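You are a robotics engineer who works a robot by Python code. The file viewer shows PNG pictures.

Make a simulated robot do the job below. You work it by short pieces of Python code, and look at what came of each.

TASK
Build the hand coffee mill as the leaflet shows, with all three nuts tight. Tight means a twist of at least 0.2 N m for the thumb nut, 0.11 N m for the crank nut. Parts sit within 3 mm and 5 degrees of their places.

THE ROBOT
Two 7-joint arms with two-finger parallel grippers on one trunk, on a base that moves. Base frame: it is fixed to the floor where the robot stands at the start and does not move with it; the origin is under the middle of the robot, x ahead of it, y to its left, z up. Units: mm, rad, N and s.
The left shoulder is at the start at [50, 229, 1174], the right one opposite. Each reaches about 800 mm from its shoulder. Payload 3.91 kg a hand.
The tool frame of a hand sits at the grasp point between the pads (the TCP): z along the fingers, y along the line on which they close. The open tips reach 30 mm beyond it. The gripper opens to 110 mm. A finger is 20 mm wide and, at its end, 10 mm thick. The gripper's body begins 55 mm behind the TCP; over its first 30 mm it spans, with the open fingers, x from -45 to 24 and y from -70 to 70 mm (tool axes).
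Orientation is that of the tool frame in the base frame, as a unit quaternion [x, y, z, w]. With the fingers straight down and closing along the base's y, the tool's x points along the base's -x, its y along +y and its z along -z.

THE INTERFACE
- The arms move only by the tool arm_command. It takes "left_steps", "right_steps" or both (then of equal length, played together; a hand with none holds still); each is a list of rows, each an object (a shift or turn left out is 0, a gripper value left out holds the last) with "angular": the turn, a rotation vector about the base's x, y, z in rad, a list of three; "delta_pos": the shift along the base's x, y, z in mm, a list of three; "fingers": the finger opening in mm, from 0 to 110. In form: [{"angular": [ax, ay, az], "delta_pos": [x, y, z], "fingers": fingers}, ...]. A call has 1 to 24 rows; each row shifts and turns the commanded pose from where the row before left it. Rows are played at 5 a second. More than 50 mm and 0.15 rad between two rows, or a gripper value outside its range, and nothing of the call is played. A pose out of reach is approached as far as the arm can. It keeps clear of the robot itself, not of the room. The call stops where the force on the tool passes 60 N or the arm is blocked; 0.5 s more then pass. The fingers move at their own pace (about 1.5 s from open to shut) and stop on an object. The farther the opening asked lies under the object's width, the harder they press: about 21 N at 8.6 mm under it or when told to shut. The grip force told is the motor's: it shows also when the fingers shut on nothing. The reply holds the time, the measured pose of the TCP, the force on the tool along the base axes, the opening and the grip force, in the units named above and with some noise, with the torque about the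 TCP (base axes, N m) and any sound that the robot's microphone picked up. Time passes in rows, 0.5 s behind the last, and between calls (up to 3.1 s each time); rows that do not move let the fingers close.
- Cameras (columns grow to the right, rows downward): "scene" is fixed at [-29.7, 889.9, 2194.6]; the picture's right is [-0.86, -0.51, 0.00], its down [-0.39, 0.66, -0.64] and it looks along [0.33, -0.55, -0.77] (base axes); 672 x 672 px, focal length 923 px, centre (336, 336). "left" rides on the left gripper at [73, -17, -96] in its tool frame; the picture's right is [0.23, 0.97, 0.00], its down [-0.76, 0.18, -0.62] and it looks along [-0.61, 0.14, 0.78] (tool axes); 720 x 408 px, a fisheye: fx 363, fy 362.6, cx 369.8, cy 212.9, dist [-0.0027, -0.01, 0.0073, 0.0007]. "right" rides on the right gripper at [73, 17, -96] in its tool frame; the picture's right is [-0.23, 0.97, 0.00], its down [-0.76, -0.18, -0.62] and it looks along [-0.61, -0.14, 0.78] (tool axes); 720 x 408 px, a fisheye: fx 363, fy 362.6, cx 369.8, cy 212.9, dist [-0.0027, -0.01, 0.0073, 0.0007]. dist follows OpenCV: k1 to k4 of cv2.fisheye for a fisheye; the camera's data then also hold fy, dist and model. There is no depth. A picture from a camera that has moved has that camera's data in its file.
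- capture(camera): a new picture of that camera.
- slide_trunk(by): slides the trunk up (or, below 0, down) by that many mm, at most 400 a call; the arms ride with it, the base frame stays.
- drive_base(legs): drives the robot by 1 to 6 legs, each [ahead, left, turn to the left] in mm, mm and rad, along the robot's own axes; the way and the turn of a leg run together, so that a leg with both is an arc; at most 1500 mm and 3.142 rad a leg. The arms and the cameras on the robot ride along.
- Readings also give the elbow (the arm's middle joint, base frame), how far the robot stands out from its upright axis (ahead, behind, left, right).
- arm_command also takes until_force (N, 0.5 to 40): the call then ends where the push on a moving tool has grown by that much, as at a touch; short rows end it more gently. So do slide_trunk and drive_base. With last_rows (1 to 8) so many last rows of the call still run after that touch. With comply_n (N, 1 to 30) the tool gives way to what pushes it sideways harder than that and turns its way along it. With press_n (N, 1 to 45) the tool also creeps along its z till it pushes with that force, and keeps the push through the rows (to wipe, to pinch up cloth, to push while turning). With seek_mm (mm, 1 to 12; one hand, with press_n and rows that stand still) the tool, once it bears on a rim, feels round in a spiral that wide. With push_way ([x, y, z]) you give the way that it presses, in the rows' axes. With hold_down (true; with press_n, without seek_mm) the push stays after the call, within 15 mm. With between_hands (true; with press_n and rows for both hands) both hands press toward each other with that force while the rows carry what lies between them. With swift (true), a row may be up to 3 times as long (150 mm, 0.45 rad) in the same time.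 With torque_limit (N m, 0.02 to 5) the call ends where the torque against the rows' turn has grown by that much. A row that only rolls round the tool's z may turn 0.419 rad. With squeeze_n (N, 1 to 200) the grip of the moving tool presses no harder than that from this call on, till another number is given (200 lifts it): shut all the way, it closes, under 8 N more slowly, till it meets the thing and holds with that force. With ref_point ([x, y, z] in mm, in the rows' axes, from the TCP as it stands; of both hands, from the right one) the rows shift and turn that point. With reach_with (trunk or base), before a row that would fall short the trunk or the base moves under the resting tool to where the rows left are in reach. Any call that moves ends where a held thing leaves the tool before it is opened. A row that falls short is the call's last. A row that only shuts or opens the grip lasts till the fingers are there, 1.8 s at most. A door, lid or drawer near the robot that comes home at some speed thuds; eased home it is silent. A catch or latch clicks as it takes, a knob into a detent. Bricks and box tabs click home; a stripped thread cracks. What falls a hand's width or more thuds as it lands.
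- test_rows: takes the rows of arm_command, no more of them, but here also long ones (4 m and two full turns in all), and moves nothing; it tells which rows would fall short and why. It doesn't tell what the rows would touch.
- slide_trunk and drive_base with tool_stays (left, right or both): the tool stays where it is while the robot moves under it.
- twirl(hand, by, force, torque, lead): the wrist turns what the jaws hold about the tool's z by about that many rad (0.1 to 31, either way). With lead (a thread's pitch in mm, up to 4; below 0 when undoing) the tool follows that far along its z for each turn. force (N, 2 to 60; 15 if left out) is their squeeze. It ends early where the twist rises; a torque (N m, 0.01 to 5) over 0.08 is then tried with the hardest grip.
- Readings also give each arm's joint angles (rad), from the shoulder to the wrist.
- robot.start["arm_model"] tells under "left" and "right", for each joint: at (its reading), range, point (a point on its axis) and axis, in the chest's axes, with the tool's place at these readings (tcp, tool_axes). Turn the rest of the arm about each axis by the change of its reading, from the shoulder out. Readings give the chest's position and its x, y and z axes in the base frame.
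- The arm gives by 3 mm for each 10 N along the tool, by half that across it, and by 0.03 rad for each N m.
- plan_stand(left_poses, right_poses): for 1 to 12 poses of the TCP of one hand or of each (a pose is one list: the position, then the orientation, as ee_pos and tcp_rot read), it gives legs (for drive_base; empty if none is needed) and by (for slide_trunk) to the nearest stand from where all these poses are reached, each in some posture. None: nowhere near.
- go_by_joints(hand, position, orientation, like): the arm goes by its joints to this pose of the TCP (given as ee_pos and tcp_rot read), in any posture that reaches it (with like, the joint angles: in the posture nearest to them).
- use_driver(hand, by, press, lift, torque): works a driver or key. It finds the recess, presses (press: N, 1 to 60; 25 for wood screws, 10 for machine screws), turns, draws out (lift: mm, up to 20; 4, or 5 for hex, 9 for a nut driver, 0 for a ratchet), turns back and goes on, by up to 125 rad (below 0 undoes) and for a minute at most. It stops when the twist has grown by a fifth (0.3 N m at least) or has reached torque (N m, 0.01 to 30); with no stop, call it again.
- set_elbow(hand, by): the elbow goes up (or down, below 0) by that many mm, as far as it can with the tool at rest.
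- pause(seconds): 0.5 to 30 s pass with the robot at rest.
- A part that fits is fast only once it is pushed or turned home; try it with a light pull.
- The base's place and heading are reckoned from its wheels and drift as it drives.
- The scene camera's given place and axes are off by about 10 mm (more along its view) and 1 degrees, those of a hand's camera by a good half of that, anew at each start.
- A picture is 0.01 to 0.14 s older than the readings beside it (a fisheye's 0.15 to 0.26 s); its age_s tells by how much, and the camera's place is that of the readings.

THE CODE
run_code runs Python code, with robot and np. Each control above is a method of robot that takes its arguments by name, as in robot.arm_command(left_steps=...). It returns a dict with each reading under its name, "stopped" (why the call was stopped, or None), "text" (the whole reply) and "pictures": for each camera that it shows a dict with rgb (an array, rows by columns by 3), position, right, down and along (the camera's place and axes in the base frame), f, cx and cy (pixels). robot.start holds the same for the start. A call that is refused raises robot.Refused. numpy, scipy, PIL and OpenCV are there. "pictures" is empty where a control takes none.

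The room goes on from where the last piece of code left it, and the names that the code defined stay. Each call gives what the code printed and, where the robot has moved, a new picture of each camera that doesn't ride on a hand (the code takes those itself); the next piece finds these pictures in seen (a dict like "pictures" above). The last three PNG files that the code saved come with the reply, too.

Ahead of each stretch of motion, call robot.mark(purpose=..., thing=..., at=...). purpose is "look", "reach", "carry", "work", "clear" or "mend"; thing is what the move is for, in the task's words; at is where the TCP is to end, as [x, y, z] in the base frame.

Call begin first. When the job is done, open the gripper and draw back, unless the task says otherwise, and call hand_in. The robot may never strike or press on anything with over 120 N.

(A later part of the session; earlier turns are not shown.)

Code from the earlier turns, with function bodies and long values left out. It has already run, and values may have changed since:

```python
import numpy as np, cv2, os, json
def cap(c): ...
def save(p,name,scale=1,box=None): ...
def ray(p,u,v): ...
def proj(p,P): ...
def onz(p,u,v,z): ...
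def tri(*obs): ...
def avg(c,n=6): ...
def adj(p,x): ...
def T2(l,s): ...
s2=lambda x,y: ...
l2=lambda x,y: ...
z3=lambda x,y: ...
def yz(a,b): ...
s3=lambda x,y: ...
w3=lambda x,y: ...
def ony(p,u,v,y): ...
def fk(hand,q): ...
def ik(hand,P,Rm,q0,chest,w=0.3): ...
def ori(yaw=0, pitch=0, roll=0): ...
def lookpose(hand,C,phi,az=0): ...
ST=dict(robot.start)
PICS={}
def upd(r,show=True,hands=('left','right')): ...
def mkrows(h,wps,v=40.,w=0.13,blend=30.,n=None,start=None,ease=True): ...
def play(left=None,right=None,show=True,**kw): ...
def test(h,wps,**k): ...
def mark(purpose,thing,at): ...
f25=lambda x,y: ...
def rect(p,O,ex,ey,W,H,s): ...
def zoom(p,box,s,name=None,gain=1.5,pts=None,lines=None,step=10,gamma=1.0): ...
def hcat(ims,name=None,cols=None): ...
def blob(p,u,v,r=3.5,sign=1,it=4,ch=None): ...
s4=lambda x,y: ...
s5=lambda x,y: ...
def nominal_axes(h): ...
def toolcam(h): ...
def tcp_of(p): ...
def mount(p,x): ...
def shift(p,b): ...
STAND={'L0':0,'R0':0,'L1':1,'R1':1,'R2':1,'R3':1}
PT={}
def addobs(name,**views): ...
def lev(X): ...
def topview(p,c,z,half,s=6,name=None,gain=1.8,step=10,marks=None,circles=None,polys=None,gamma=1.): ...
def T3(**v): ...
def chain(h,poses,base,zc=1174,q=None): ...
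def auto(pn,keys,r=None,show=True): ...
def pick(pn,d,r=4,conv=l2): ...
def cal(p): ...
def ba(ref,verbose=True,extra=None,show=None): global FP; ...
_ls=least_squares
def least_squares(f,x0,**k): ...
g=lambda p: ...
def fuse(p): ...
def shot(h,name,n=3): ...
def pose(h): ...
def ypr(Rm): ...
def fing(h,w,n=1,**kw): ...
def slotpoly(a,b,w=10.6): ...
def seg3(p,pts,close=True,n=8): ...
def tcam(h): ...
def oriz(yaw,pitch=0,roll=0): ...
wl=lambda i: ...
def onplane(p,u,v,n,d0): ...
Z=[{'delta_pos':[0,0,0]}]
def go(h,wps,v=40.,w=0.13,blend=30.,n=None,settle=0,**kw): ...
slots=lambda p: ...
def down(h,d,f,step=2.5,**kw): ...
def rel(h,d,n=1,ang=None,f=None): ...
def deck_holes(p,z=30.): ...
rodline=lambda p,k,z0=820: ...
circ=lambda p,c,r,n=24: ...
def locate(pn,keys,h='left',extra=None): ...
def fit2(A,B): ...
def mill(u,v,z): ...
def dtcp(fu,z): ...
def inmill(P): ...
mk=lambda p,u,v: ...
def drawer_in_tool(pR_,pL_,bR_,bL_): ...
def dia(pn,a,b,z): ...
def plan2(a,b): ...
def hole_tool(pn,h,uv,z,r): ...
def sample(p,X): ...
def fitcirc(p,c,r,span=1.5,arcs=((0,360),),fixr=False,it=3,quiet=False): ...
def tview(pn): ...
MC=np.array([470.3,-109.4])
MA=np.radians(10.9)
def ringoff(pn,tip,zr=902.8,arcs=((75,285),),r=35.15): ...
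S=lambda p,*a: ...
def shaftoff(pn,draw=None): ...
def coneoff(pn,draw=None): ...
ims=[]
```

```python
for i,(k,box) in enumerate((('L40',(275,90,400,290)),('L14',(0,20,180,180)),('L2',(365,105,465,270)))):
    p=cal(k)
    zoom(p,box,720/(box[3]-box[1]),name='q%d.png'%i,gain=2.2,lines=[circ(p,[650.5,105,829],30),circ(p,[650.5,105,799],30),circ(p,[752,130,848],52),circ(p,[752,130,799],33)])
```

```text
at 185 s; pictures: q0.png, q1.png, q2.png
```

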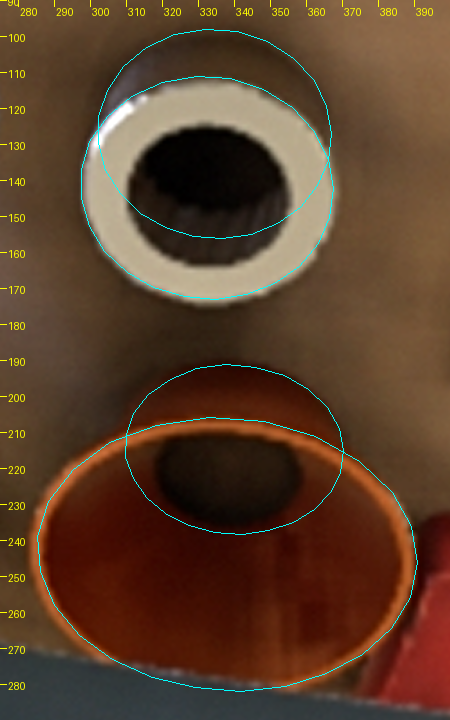

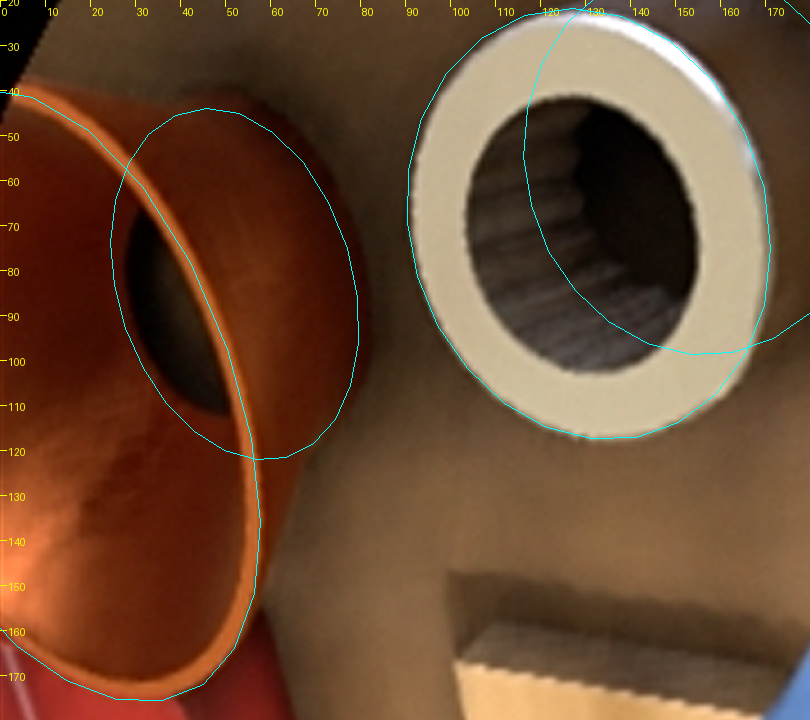

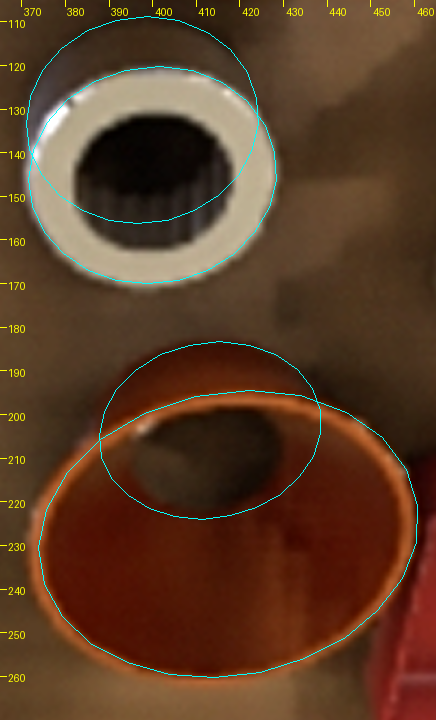

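```python
print(PT['leafBL'],PT['leafBR'])
B3=(175.2,115,-0.191)
def tipP(P,R,z=30): return np.array(P,float)-R.apply([0,0,z])
for yaw,pit in ((10.9,-25),(25,-25),(10.9,-22)):
    R_=ori(yaw,pit,0);print(yaw,pit)
    chain('left',[('pre',tipP([650.5,105,870],R_),R_),('g',tipP([650.5,105,817],R_),R_),('up',tipP([580,20,1000],R_),R_),('over',tipP([470,-109.5,1050],R_),R_),('seat',tipP([470,-109.5,917],R_),R_)],B3,1178)
p=cal('R25');zoom(p,(420,20,720,280),4,name='a.png',gain=1.8)
sc=cal('S12') if 0 else PICS['S12'];zoom(sc,(100,120,340,360),4,name='b.png',gain=1.3,step=20)
```

```text
[771.5   49.82 805.24] [ 746.35 -369.46  805.57]
10.9 -25
  pre err 0.0 [ 1.33  0.36 -1.52  1.18 -1.36  1.61 -1.95] elbow [ 569.  365. 1109.] wrist local [ 555.  115. -109.]
  g err 0.0 [ 1.25  0.32 -1.56  1.09 -1.4   1.54 -2.02] elbow [ 563.  355. 1085.] wrist local [ 555.  115. -162.]
  up err 0.0 [ 1.53  0.23 -1.44  1.36 -1.2   1.7  -1.58] elbow [ 578.  322. 1167.] wrist local [502.  18.  21.]
  over err 0.0 [ 1.63 -0.16 -1.4   1.24 -1.15  1.63 -1.3 ] elbow [ 551.  204. 1198.] wrist local [ 418. -130.   71.]
  seat err 0.0 [ 1.41 -0.15 -1.58  1.25 -1.3   1.45 -1.39] elbow [ 549.  208. 1129.] wrist local [ 418. -130.  -62.]
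25 -25
  pre err 0.0 [ 1.32  0.44 -1.51  1.27 -1.34  1.51 -1.71] elbow [ 564.  389. 1107.] wrist local [ 544.  135. -109.]
  g err 0.0 [ 1.24  0.4  -1.54  1.19 -1.38  1.44 -1.78] elbow [ 559.  379. 1083.] wrist local [ 544.  135. -162.]
  up err 0.0 [ 1.52  0.3  -1.43  1.46 -1.21  1.59 -1.33] elbow [ 578.  345. 1165.] wrist local [491.  38.  21.]
  over err 0.0 [ 1.63 -0.09 -1.4   1.37 -1.17  1.52 -1.03] elbow [ 560.  226. 1198.] wrist local [ 407. -110.   71.]
  seat err 0.0 [ 1.41 -0.08 -1.59  1.38 -1.34  1.33 -1.11] elbow [ 558.  230. 1129.] wrist local [ 407. -110.  -62.]
10.9 -22
  pre err 0.0 [ 1.35  0.38 -1.54  1.24 -1.39  1.58 -1.91] elbow [ 569.  371. 1113.] wrist local [ 545.  111. -104.]
  g err 0.0 [ 1.27  0.35 -1.57  1.16 -1.43  1.5  -1.97] elbow [ 564.  361. 1088.] wrist local [ 545.  111. -157.]
  up err 0.0 [ 1.54  0.23 -1.45  1.4  -1.23  1.68 -1.55] elbow [ 578.  323. 1172.] wrist local [492.  14.  26.]
  over err 0.0 [ 1.65 -0.17 -1.41  1.27 -1.17  1.63 -1.27] elbow [ 550.  203. 1204.] wrist local [ 409. -134.   76.]
  seat err 0.0 [ 1.43 -0.16 -1.59  1.28 -1.33  1.44 -1.35] elbow [ 549.  207. 1135.] wrist local [ 409. -134.  -57.]
at 185 s; pictures: a.png, b.png
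```

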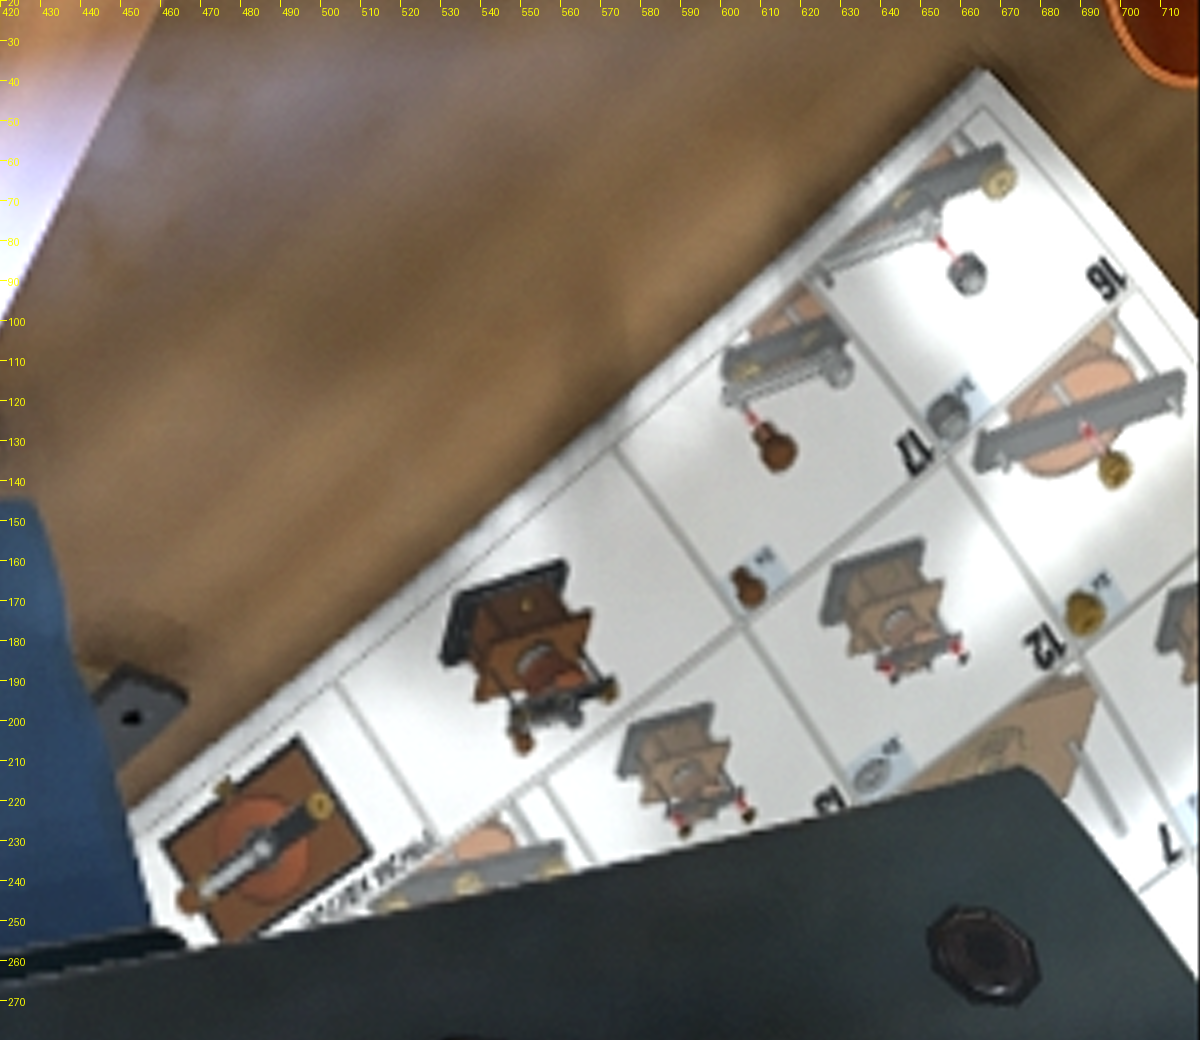

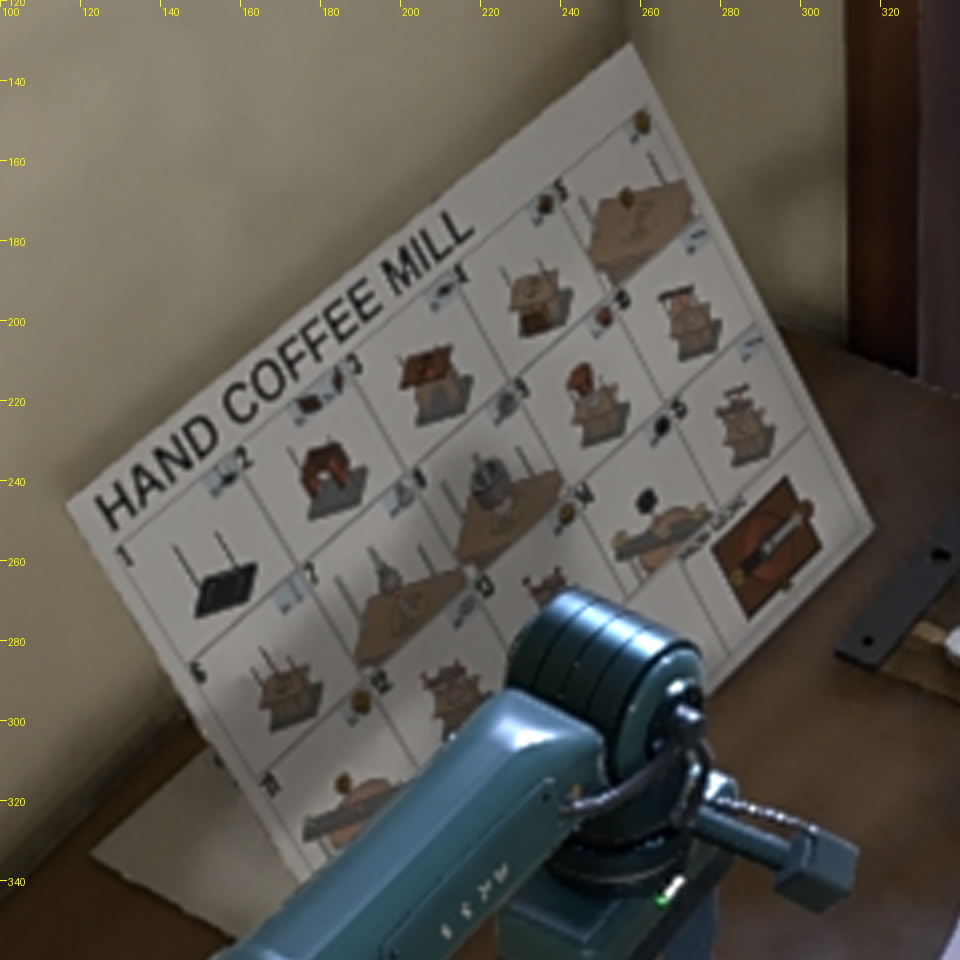

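```python
T0,R0=pose('right')
mark('clear','cone burr',T0+[0,0,100])
play(right=[{'fingers':30.}]*2,show=False)
shot('right','R35',n=1)
RB=np.array([650.5,105,829.]);Rr=ori(10.9,-25,0)
Pr=tipP(RB-[0,0,12],Rr)
Rb=ori(90,0,0);Pb=np.array([693.5,-365.7,826-8+30.])
wr=[(T0+[0,0,100],None,36),([560,-190,1068],ori(-10,6,0),44),([670,-330,990],ori(70,0,0),44),(Pb+[0,0,60],Rb,44)]
wl=[(Pr+[-10,0,100],Rr,80),(Pr+[0,0,42],Rr,80)]
rr=mkrows('right',wr);rl=mkrows('left',wl,n=len(rr))
print(len(rr));print(robot.test_rows(left_steps=rl[:24],right_steps=rr[:24])['text'])
mark('reach','ring burr',Pr)
play(left=rl+Z*2,right=rr+Z*2)
shot('left','L41');shot('right','R36');save(PICS['L41'],'a.png',2);save(PICS['R36'],'b.png',2)
```

```text
23
every row is in reach
t 191.6 stopped: None
  left [664.4 108.5 886.8] ypr [10.9 25.2  0.2] F [-0.6, -0.5, -0.7] M [-0.03, -0.01, -0.01] w 80.0 g 0.1
     elbow [568.2, 360.4, 1105.7] q [ 1.33  0.36 -1.56  1.17 -1.35  1.58 -1.97]
  right [ 694.1 -367.6  907.3] ypr [90.2 -0.2  0.1] F [1.4, -0.1, -0.4] M [0.01, 0.02, -0.04] w 43.8 g 0.0
     elbow [398.0, -338.1, 1141.3] q [ 1.42  0.66 -1.56  0.82  1.54 -1.43 -1.6 ]
  * left_mean force : [0.35, 0.3, -0.2]
  * right_mean force : [-0.02, 0.08, 0.04]
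  * left joints allow a turn about the tool's z of : [1.047, -5.061]
  * right joints allow a turn about the tool's z of : [4.538, -1.396]
  base [175.2, 115.0, -0.191] chest [177.1, 112.5, 1177.7] out [660.0, 295.0, 384.0, 474.0]
at 192 s; pictures: scene, a.png, b.png
```

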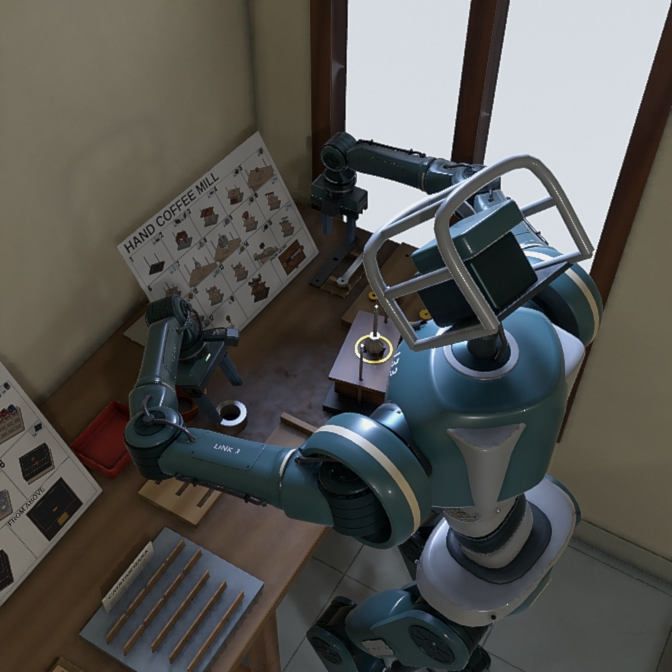

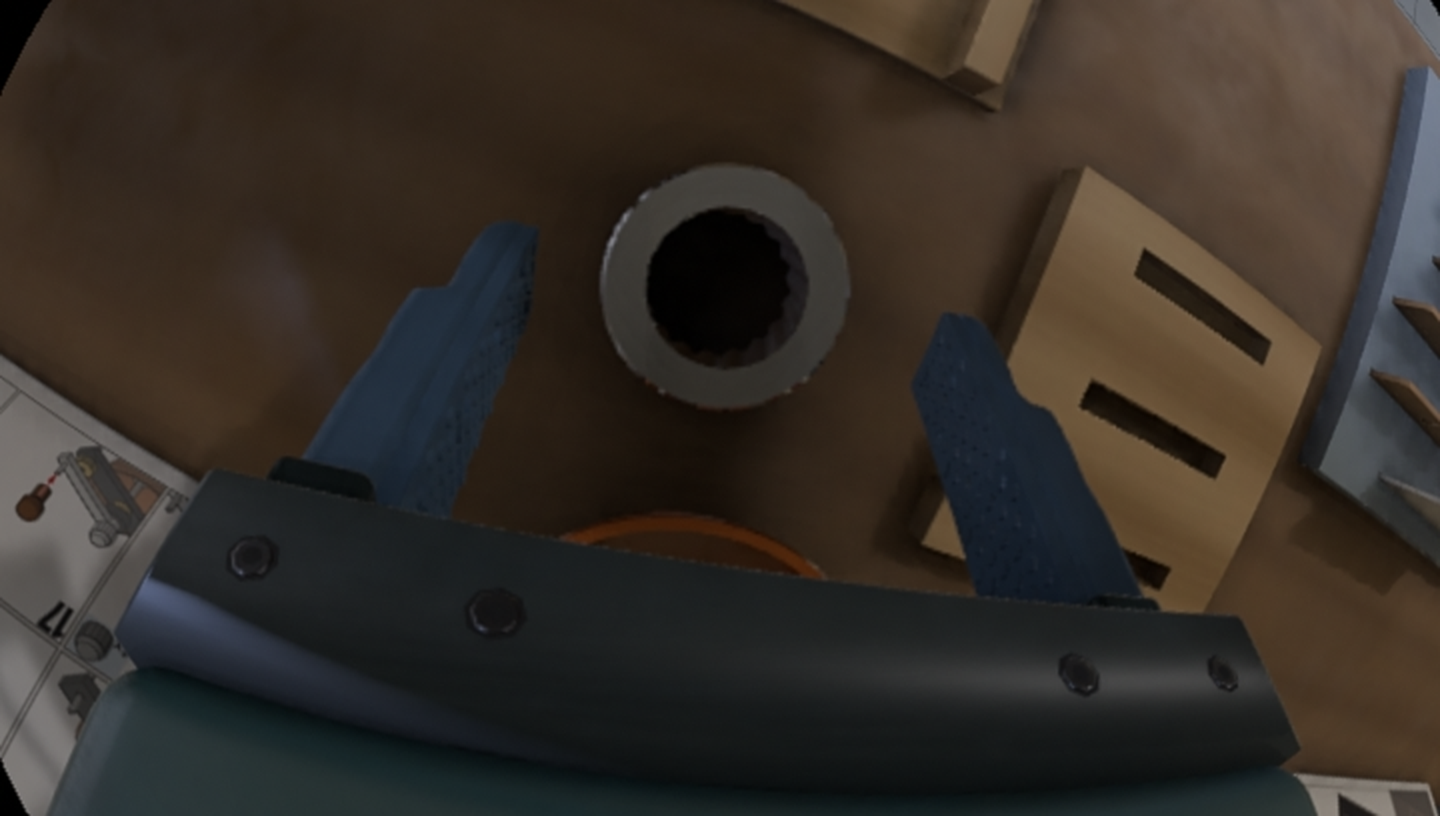

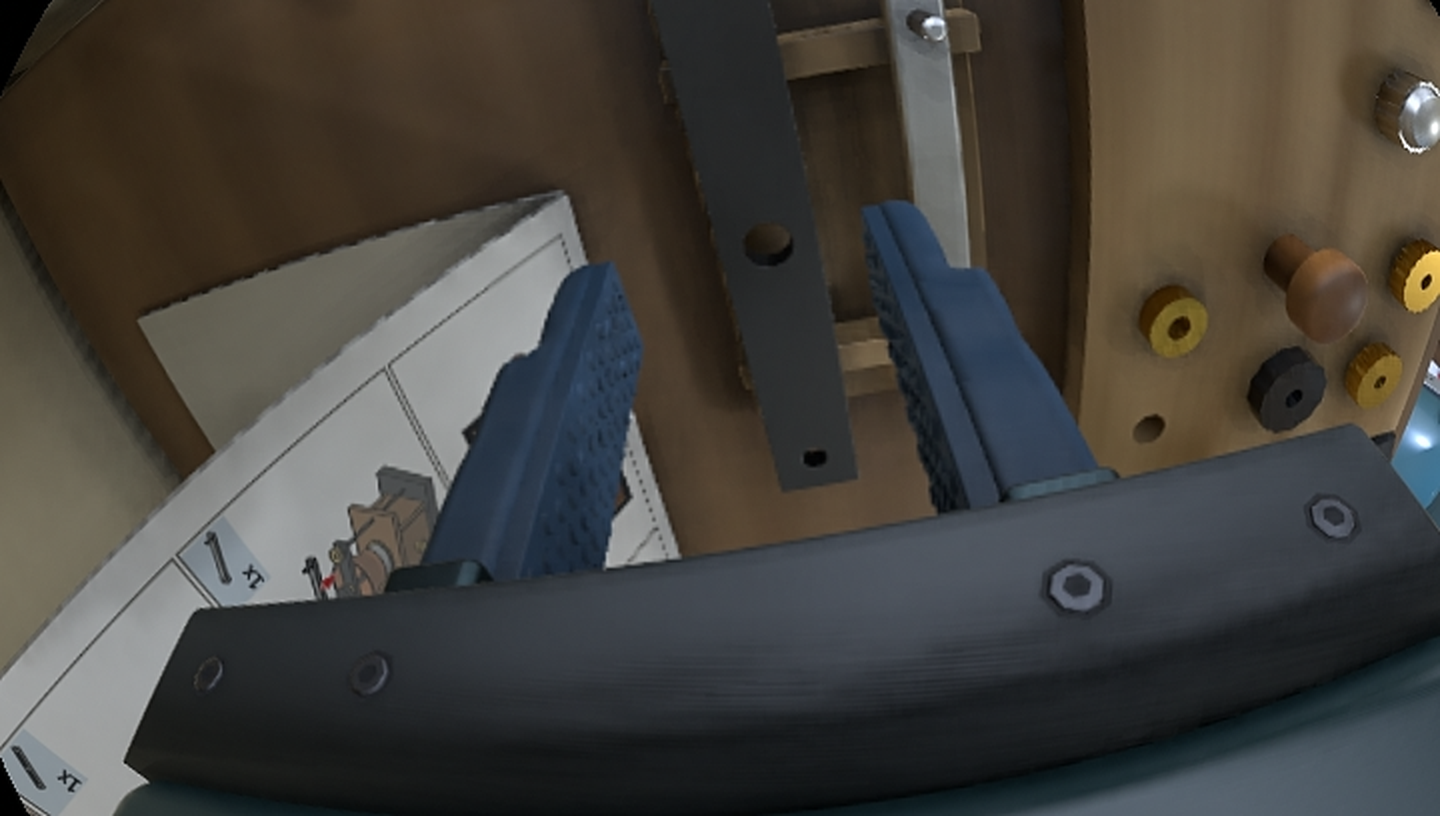

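```python
p=cal('L41');c,r_=fitcirc(p,RB,19.3,span=2.5);c2,r2=fitcirc(p,c,30,span=1.5)
p0=cal('L40');c0,_=fitcirc(p0,RB,19.3,span=2.5);p1=cal('L15');c1,_=fitcirc(p1,RB,19.3,span=2.5)
print(T3(L41=tuple(proj(p,c)),L40=tuple(proj(p0,c0)),L15=tuple(proj(p1,c1))))
T0,R0=pose('left');Pr=tipP(c-[0,0,12],R0);print(Pr,Pr-T0)
```

```text
circle [649.28 106.47 829.  ] r 19.33 n 90 med 0.06
circle [649.18 105.88 829.  ] r 30.05 n 90 med 0.15
circle [652.01 105.71 829.  ] r 18.87 n 90 med 0.15
circle [651.61 105.68 829.  ] r 19.45 n 90 med 0.05
(array([650. , 105.5, 831.2]), [1.0, 0.8, 0.9])
[661.8  108.81 844.17] [ -2.13   0.37 -42.11]
at 192 s; pictures: none, as the robot has not moved
```

```python
play(left=rel('left',[-1.0,-0.2,-41],4,f=72)+Z)
T0,R0=pose('left');Pr=tipP([649.3,106.2,817.5],R0);d=Pr-T0;print(d)
d=np.clip(d,-2,2)*0.7
play(left=rel('left',d,1)+[{'fingers':0.}]+Z)
shot('left','L42');p=cal('L42');print(PICS['L42']['T'])
c,r_=fitcirc(p,[649.3,106.2,829.5],19.3,span=2.5)
zoom(p,(260,60,480,260),4,name='a.png',gain=2,lines=[circ(p,c,r_),circ(p,c,30)])
```

```text
t 192.8 stopped: None
  left [662.4 106.9 842.4] ypr [10.9 25.2  0.2] F [-0.7, 0.4, -0.1] M [-0.02, 0.01, 0.0] w 72.1 g 0.0
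     elbow [565.3, 353.4, 1085.7] q [ 1.26  0.33 -1.58  1.11 -1.38  1.52 -2.02]
  * left joints allow a turn about the tool's z of : [0.873, -5.061]
  base [175.2, 115.0, -0.191] chest [177.1, 112.5, 1177.7] out [660.0, 295.0, 374.0, 474.0]
[-0.65  2.11  1.55]
t 193.9 stopped: None
  left [661.3 108.  845.4] ypr [10.7 25.2  0. ] F [0.1, 0.5, -0.1] M [0.0, 0.02, 0.02] w 58.8 g 21.3
     elbow [563.0, 360.5, 1087.6] q [ 1.26  0.34 -1.58  1.12 -1.38  1.52 -2.01]
  * left_mean force : [0.21, 0.25, -0.13]
  * right_mean force : [-0.14, 0.16, -0.26]
  * left joints allow a turn about the tool's z of : [0.873, -5.061]
  base [175.2, 115.0, -0.191] chest [177.1, 112.5, 1177.7] out [660.0, 295.0, 376.0, 474.0]
[661.6  107.8  845.28]
circle [650.34 106.02 829.5 ] r 19.47 n 90 med 0.05
at 194 s; pictures: scene, a.png
```

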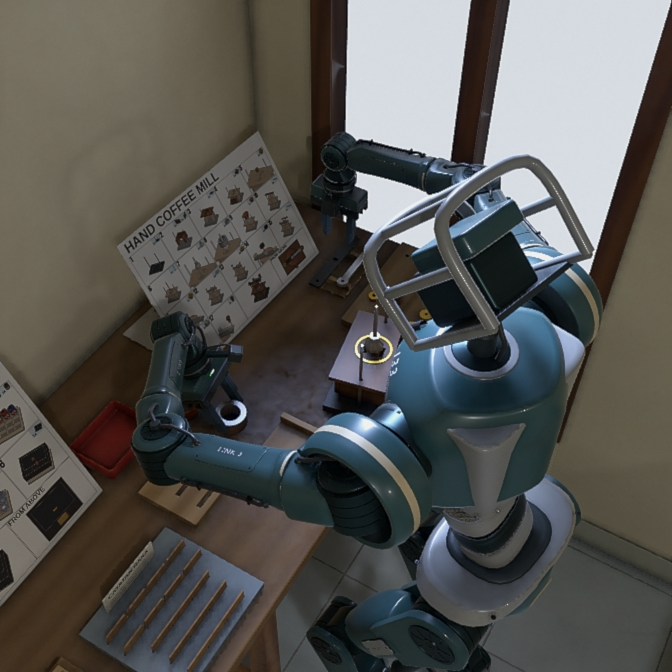

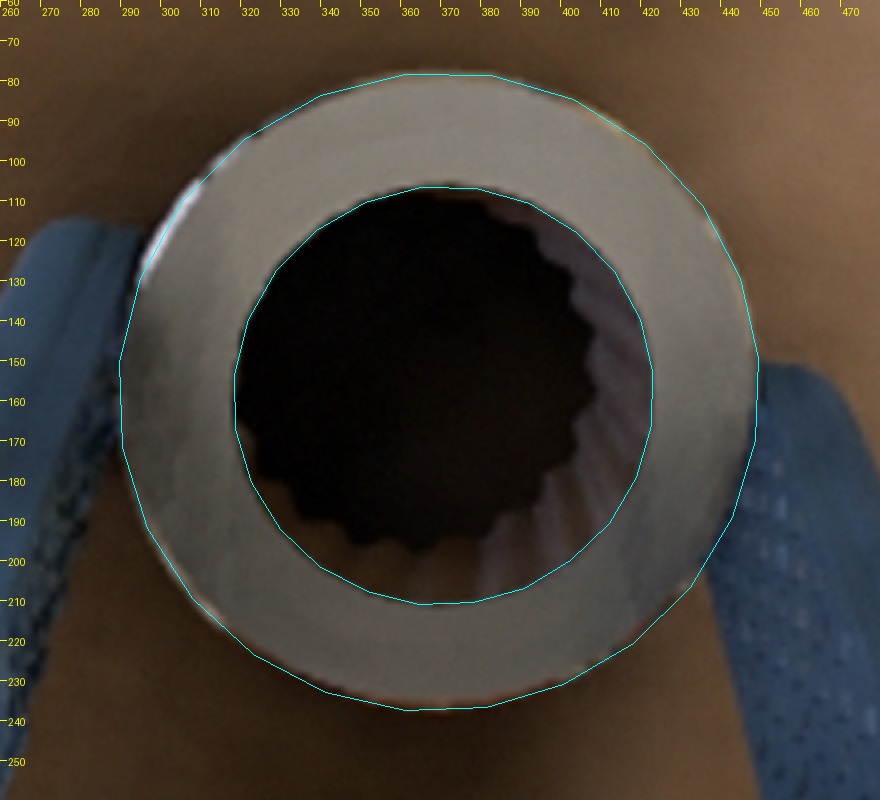

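```python
P42=PICS['L42'];RT=P42['R'].inv().apply(c-P42['T']);Rr=P42['R'];print(RT)
Pm=np.array([470.2,-109.7,929.5])-Rr.apply(RT);print(Pm)
T0,_=pose('left')
wps=[(T0+[-3,-3,70],None,None),([590,20,1060],None,None),(Pm+[22,25,150],None,None),(Pm+[0,0,143],None,None),(Pm+[0,0,130],None,None)]
r=test('left',wps)
if 'every row' in r['text']:
    mark('carry','ring burr',Pm)
    go('left',wps,settle=2)
    shot('left','L43');p=cal('L43');zoom(p,(0,0,720,408),2,name='a.png',gain=1.6,step=50)
```

```text
[ 3.63  0.34 19.12]
[ 481.46 -107.92  945.28]
every row is in reach
t 196.8 stopped: None
  left [ 479.8 -107.9 1075.5] ypr [10.8 24.9  0. ] F [-0.9, 0.0, -4.4] M [0.03, -0.06, 0.01] w 58.8 g 21.4
     elbow [552.3, 207.0, 1201.8] q [ 1.65 -0.15 -1.42  1.26 -1.11  1.61 -1.29]
  * left_mean force : [-0.1, -0.1, -3.92]
  * right_mean force : [-0.02, 0.08, 0.11]
  * left joints allow a turn about the tool's z of : [1.745, -4.887]
  base [175.2, 115.0, -0.191] chest [176.6, 113.5, 1173.2] out [660.0, 295.0, 295.0, 474.0]
at 197 s; pictures: scene, a.png
```

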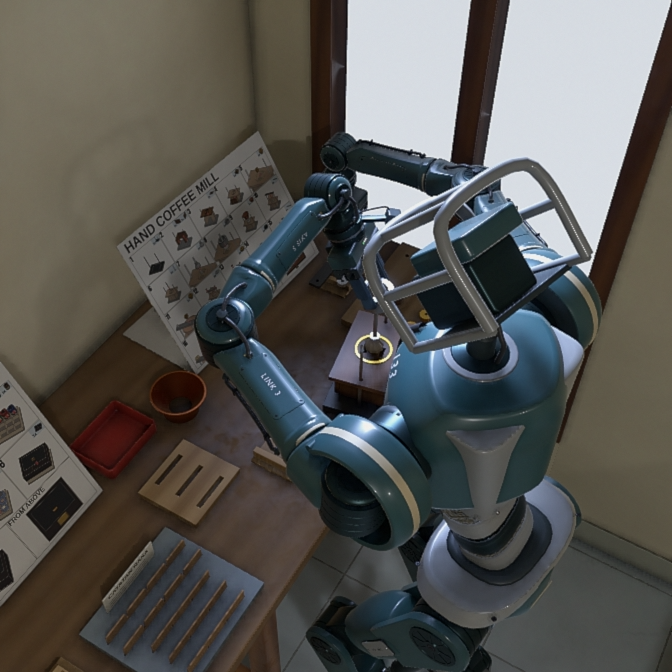

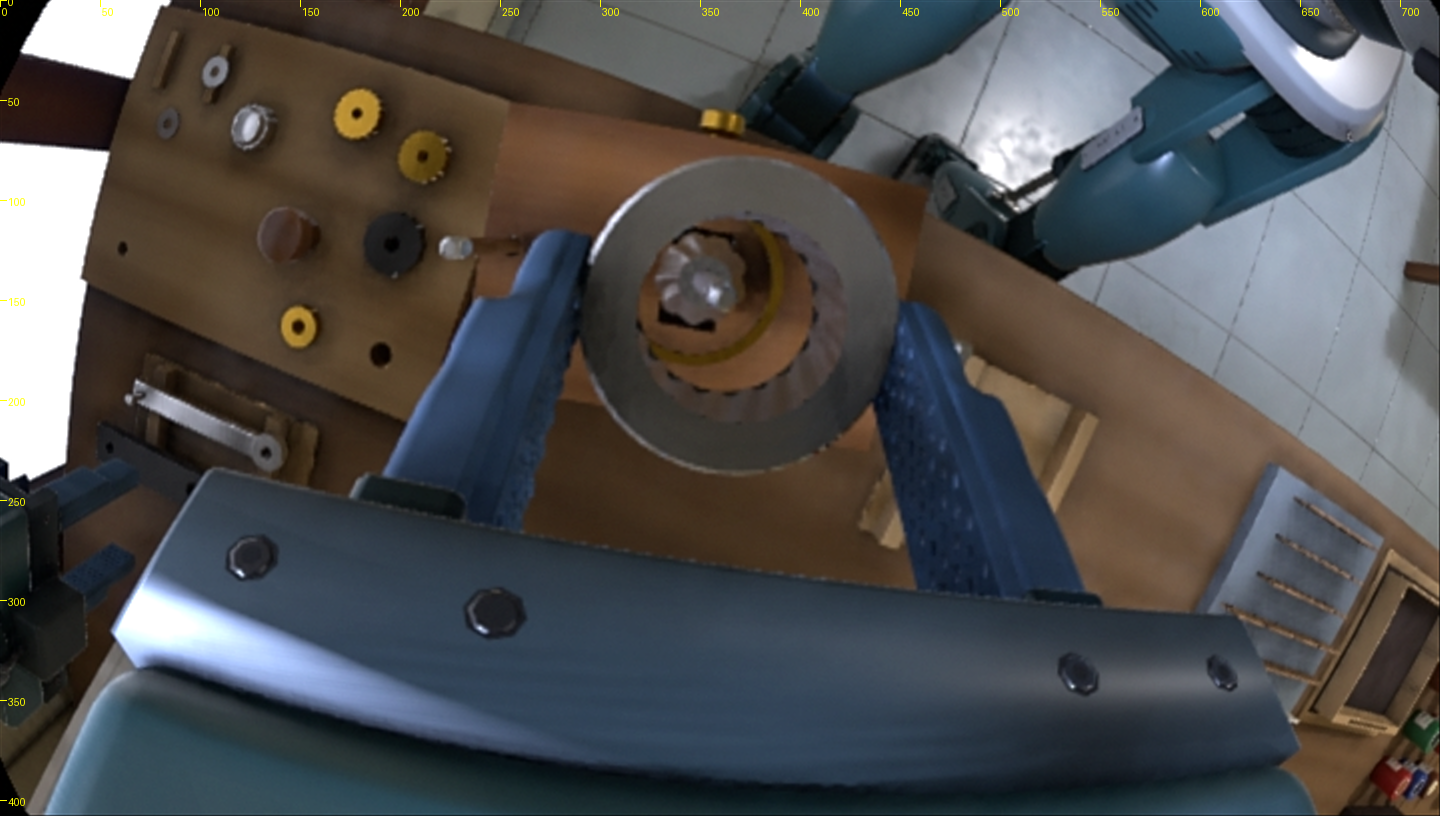

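```python
def burroff(pn,draw=None,arcs=((0,130),)):
    P_=PICS[pn];p=cal(P_)
    B=P_['T']+P_['R'].apply(RT)
    c,r_=fitcirc(p,B,19.4,span=1.5)
    c2,r2=fitcirc(p,B,30,span=1.5)
    out=[]
    if arcs:
        cr,rr=fitcirc(p,[MC[0],MC[1],902.8],35.15,arcs=arcs,span=2.0,fixr=True)
        ci,ri=fitcirc(p,[MC[0],MC[1],902.8],30.65,arcs=arcs,span=2.0,fixr=True)
        out=[circ(p,cr,35.15,60),circ(p,ci,30.65,60)]
        print('off ring',(cr-c)[:2],(ci-c)[:2])
    cn,rn=fitcirc(p,[MC[0],MC[1],939.7],9.14,span=2.5,fixr=True)
    print('TCP',P_['T'],ypr(P_['R']),'pred',B,'off neck',(cn-c)[:2])
    if draw: zoom(p,(280,60,460,250),5,name=draw,gain=1.8,lines=[circ(p,c,r_),circ(p,c2,r2),circ(p,cn,rn)]+out+[circ(p,c-[0,0,30],17.5)])
    return cn-c
burroff('L43','a.png')
```

```text
circle [ 469.44 -109.19 1059.34] r 19.47 n 90 med 0.13
circle [ 469.37 -109.55 1059.34] r 30.08 n 90 med 0.06
circle [ 469.91 -109.64  902.8 ] r 35.15 n 33 med 0.11
circle [ 470.15 -110.17  902.8 ] r 30.65 n 33 med 0.12
off ring [ 0.47 -0.45] [ 0.7  -0.98]
circle [ 468.83 -108.82  939.7 ] r 9.14 n 90 med 0.25
TCP [ 480.63 -107.42 1075.15] [10.84 24.91  0.02] pred [ 469.42 -109.21 1059.34] off neck [-0.61  0.38]
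at 197 s; pictures: a.png
```

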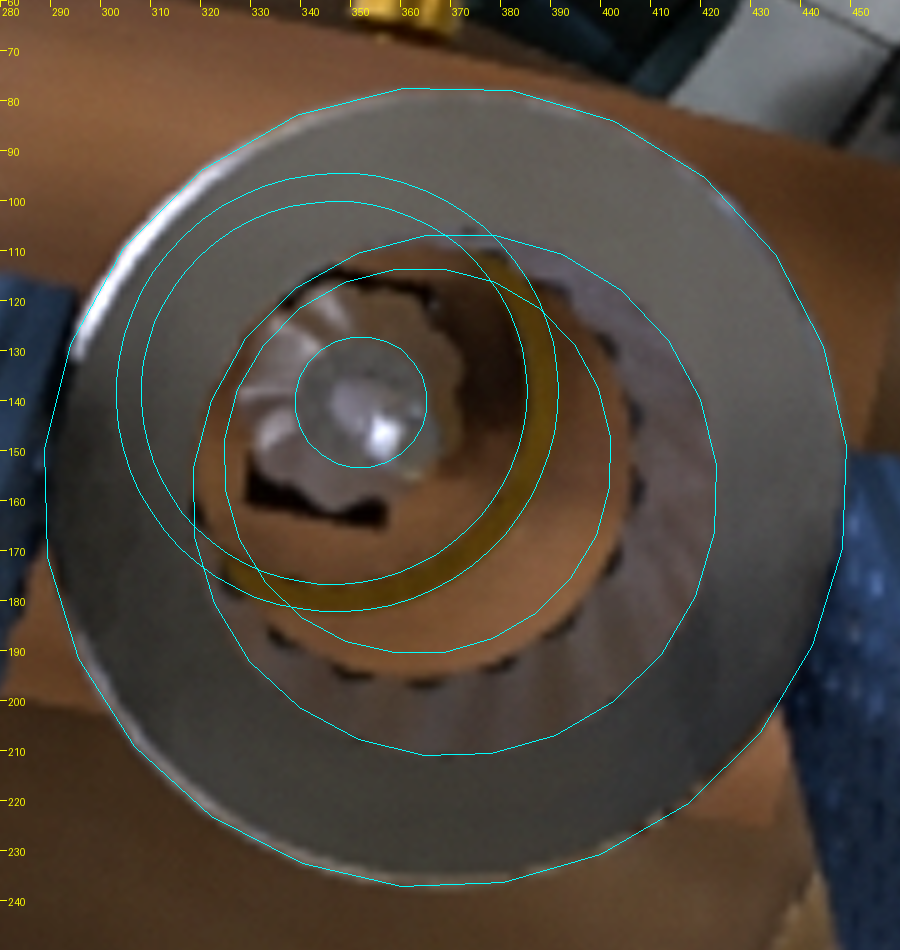

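```python
play(left=rel('left',[0,0,-12],1)+rel('left',[0.2,-0.2,-80],4)+rel('left',[0,0,-12],2)+Z*2)
shot('left','L44');d=burroff('L44','a.png',arcs=None)
p=cal('L44')
dk=[mill(u,v,899.3) for u,v in ((-58.5,-88.5),(58.5,-88.5),(58.5,88.5),(-58.5,88.5))]
zoom(p,(0,0,720,408),2,name='b.png',gain=1.6,step=50,lines=[seg3(p,dk),circ(p,mill(0,-75,994.5),3),circ(p,mill(0,75,994.5),3),circ(p,mill(0,-75,899.3),3),circ(p,mill(0,75,899.3),3)])
```

```text
t 198.7 stopped: None
  left [ 483.1 -107.9  971.9] ypr [10.8 24.9  0. ] F [0.4, -0.5, -2.7] M [0.0, -0.05, 0.02] w 58.8 g 20.4
     elbow [555.5, 209.4, 1145.4] q [ 1.48 -0.14 -1.55  1.28 -1.24  1.48 -1.36]
  * left_mean force : [0.18, 0.66, -3.17]
  * right_mean force : [0.0, 0.13, -0.13]
  * left joints allow a turn about the tool's z of : [1.571, -4.887]
  base [175.2, 115.0, -0.191] chest [176.7, 113.6, 1173.2] out [660.0, 295.0, 295.0, 474.0]
circle [ 470.57 -109.8   956.39] r 19.55 n 90 med 0.07
circle [ 469.96 -109.97  956.39] r 29.62 n 90 med 0.10
circle [ 468.57 -108.41  939.7 ] r 9.14 n 90 med 0.25
TCP [ 481.83 -107.93  972.19] [10.83 24.94  0.05] pred [ 470.61 -109.71  956.39] off neck [-2.    1.38]
at 199 s; pictures: scene, a.png, b.png
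```

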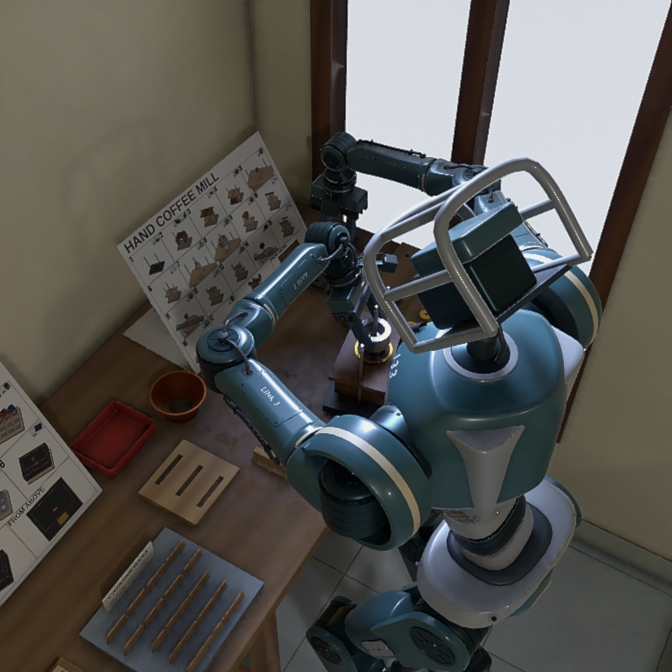

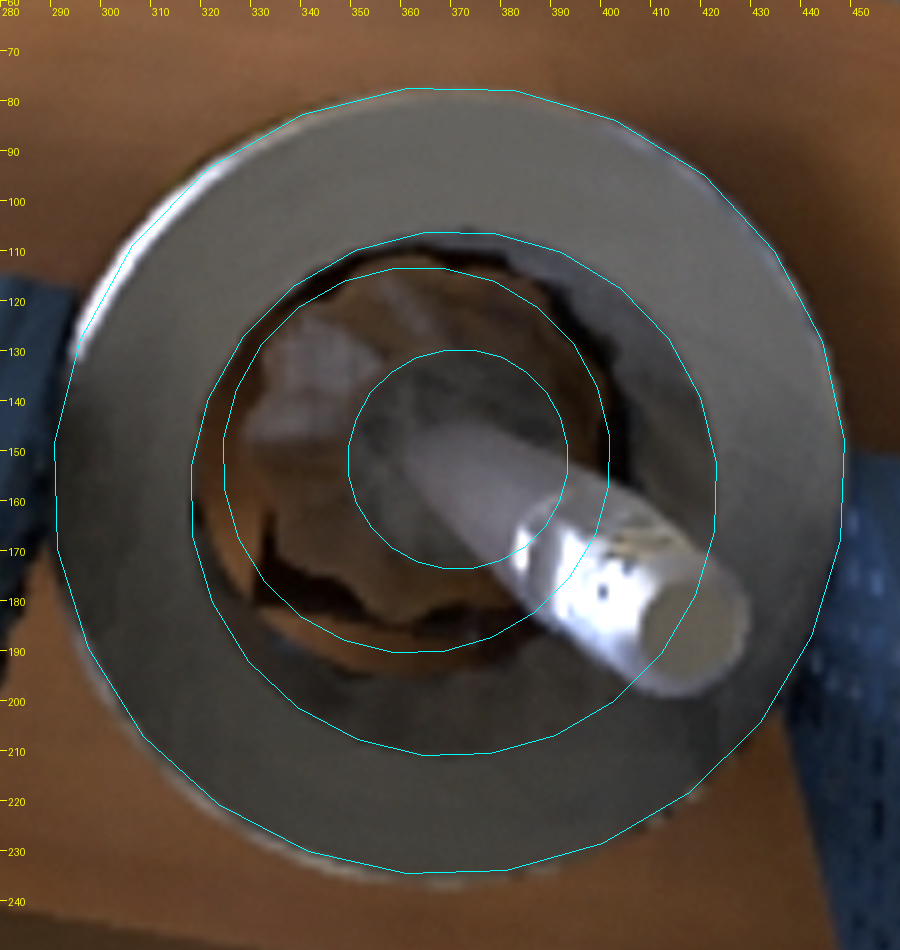

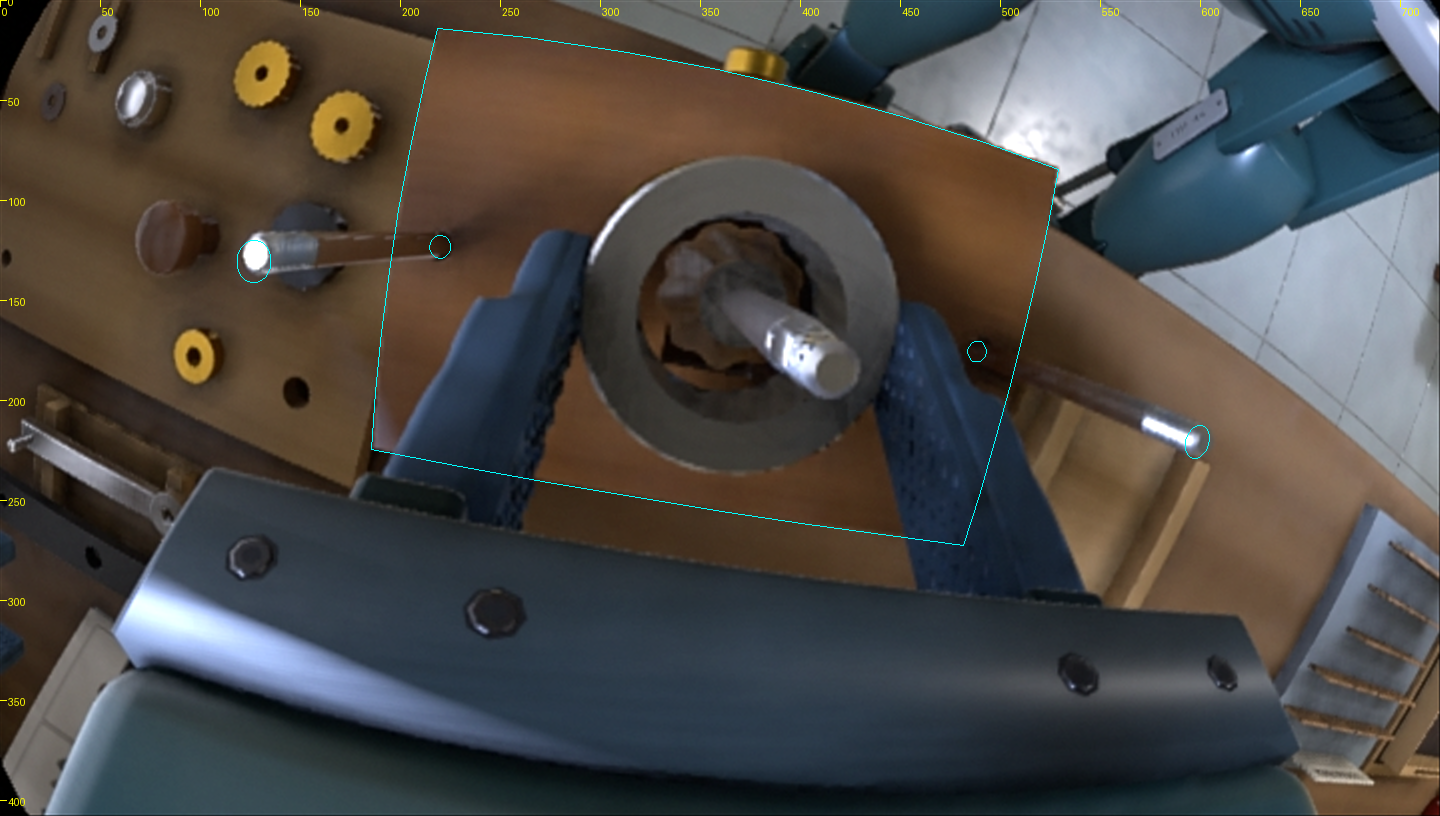

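```python
def edgefit(p,segs,z,x0,span=2.0,free=None,quiet=False):
    """segs in local (u,v) coords: list of ((u0,v0),(u1,v1)); x0=(cx,cy,yaw)"""
    x=np.array(x0,float)
    for it in range(2):
        sp=span if it==0 else max(.8,span*.5);t=np.arange(-sp,sp+1e-6,.05)
        Rz=lambda a:np.array([[np.cos(a),-np.sin(a)],[np.sin(a),np.cos(a)]])
        Q=[];N=[];D=[];W=[];I=[]
        for i,(a,b) in enumerate(segs):
            a=np.array(a,float);b=np.array(b,float);L=np.linalg.norm(b-a);e=(b-a)/L;n=np.array([e[1],-e[0]])
            s=np.arange(0,L,1.5);loc=a+s[:,None,None]*e+t[None,:,None]*n
            X=np.concatenate([loc@Rz(x[2]).T+x[:2],np.full(loc.shape[:2]+(1,),z)],-1)
            g=np.sqrt(np.clip(sample(p,X),0,None)+4);g=cv2.GaussianBlur(g,(0,0),sigmaX=3,sigmaY=1.0)
            gm=np.linalg.norm(np.gradient(g,axis=1),axis=2);j=gm.argmax(1);w=gm.max(1);ok=(j>1)&(j<len(t)-2)
            Q+=list(X[np.arange(len(s)),j,:2][ok]);N+=[n]*ok.sum();D+=[n@a]*ok.sum();W+=list(w[ok]);I+=[i]*ok.sum()
        Q,N,D,W,I=map(np.array,(Q,N,D,W,I));W=np.minimum(W/np.median(W),1)
        res=lambda x:(((Q-x[:2])@Rz(x[2]))*N).sum(1)-D
        x=_ls(lambda x:res(x)*W,x,loss='cauchy',f_scale=.2).x
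    if not quiet: print('fit',x[:2].round(2),'yaw %.2f'%np.degrees(x[2]),'res',[round(float(np.median(res(x)[I==i])),2) if (I==i).any() else None for i in range(len(segs))])
    return x
x=edgefit(cal('L44'),[((-58.5,-80),(-58.5,-20)),((-58.5,20),(-58.5,85)),((-50,88.5),(-5,88.5)),((58.5,30),(58.5,-30)),((40,-88.5),(-50,-88.5))],899.3,[*MC,MA])
B=PICS['L44']['T']+PICS['L44']['R'].apply(RT);print(B,x[:2]-B[:2])
```

```text
fit [ 469.99 -109.3 ] yaw 11.22 res [0.11, 0.11, -0.02, 0.36, 0.03]
[ 470.61 -109.71  956.39] [-0.61  0.4 ]
at 199 s; pictures: none, as the robot has not moved
```

```python
r=play(left=rel('left',[-0.4,0.4,-18],4)+rel('left',[0,0,-12],8),until_force=3)
upd(robot.pause(seconds=0.5),False)
shot('left','L45');P_=PICS['L45'];print(P_['T'],ST['left_mean force'])
DSEG=[((-58.5,-80),(-58.5,-20)),((-58.5,20),(-58.5,85)),((-50,88.5),(-5,88.5)),((58.5,25),(58.5,-25)),((40,-88.5),(-50,-88.5))]
x=edgefit(cal('L45'),DSEG,899.3,[*MC,MA]);B=P_['T']+P_['R'].apply(RT);print(B,x[:2]-B[:2])
zoom(cal('L45'),(250,40,500,270),4,name='a.png',gain=1.8)
```

```text
t 201.8 stopped: stopped in row 12 (left hand): the force on the tool changed by as much as was asked; the commanded pose now lies on the row's line, as far along as the tool got
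  left [ 480.7 -106.2  944.4] ypr [10.8 24.9  0. ] F [0.4, -0.3, -2.3] M [0.02, -0.03, 0.01] w 58.8 g 21.0
     elbow [553.2, 210.2, 1130.1] q [ 1.43 -0.14 -1.59  1.27 -1.27  1.44 -1.38]
  * left joints allow a turn about the tool's z of : [1.571, -4.887]
  * stopped in row 12 (left hand) : the force on the tool changed by as much as was asked; the commanded pose now lies on the row's line, as far along as the tool got
  base [175.2, 115.0, -0.191] chest [176.7, 113.6, 1173.2] out [660.0, 295.0, 295.0, 474.0]
[ 481.22 -106.63  944.73] [0.14, -0.19, -3.17]
fit [ 469.8  -108.26] yaw 11.01 res [0.14, 0.01, 0.39, 0.76, 0.04]
[ 469.99 -108.4   928.93] [-0.2   0.15]
at 202 s; pictures: scene, a.png
```

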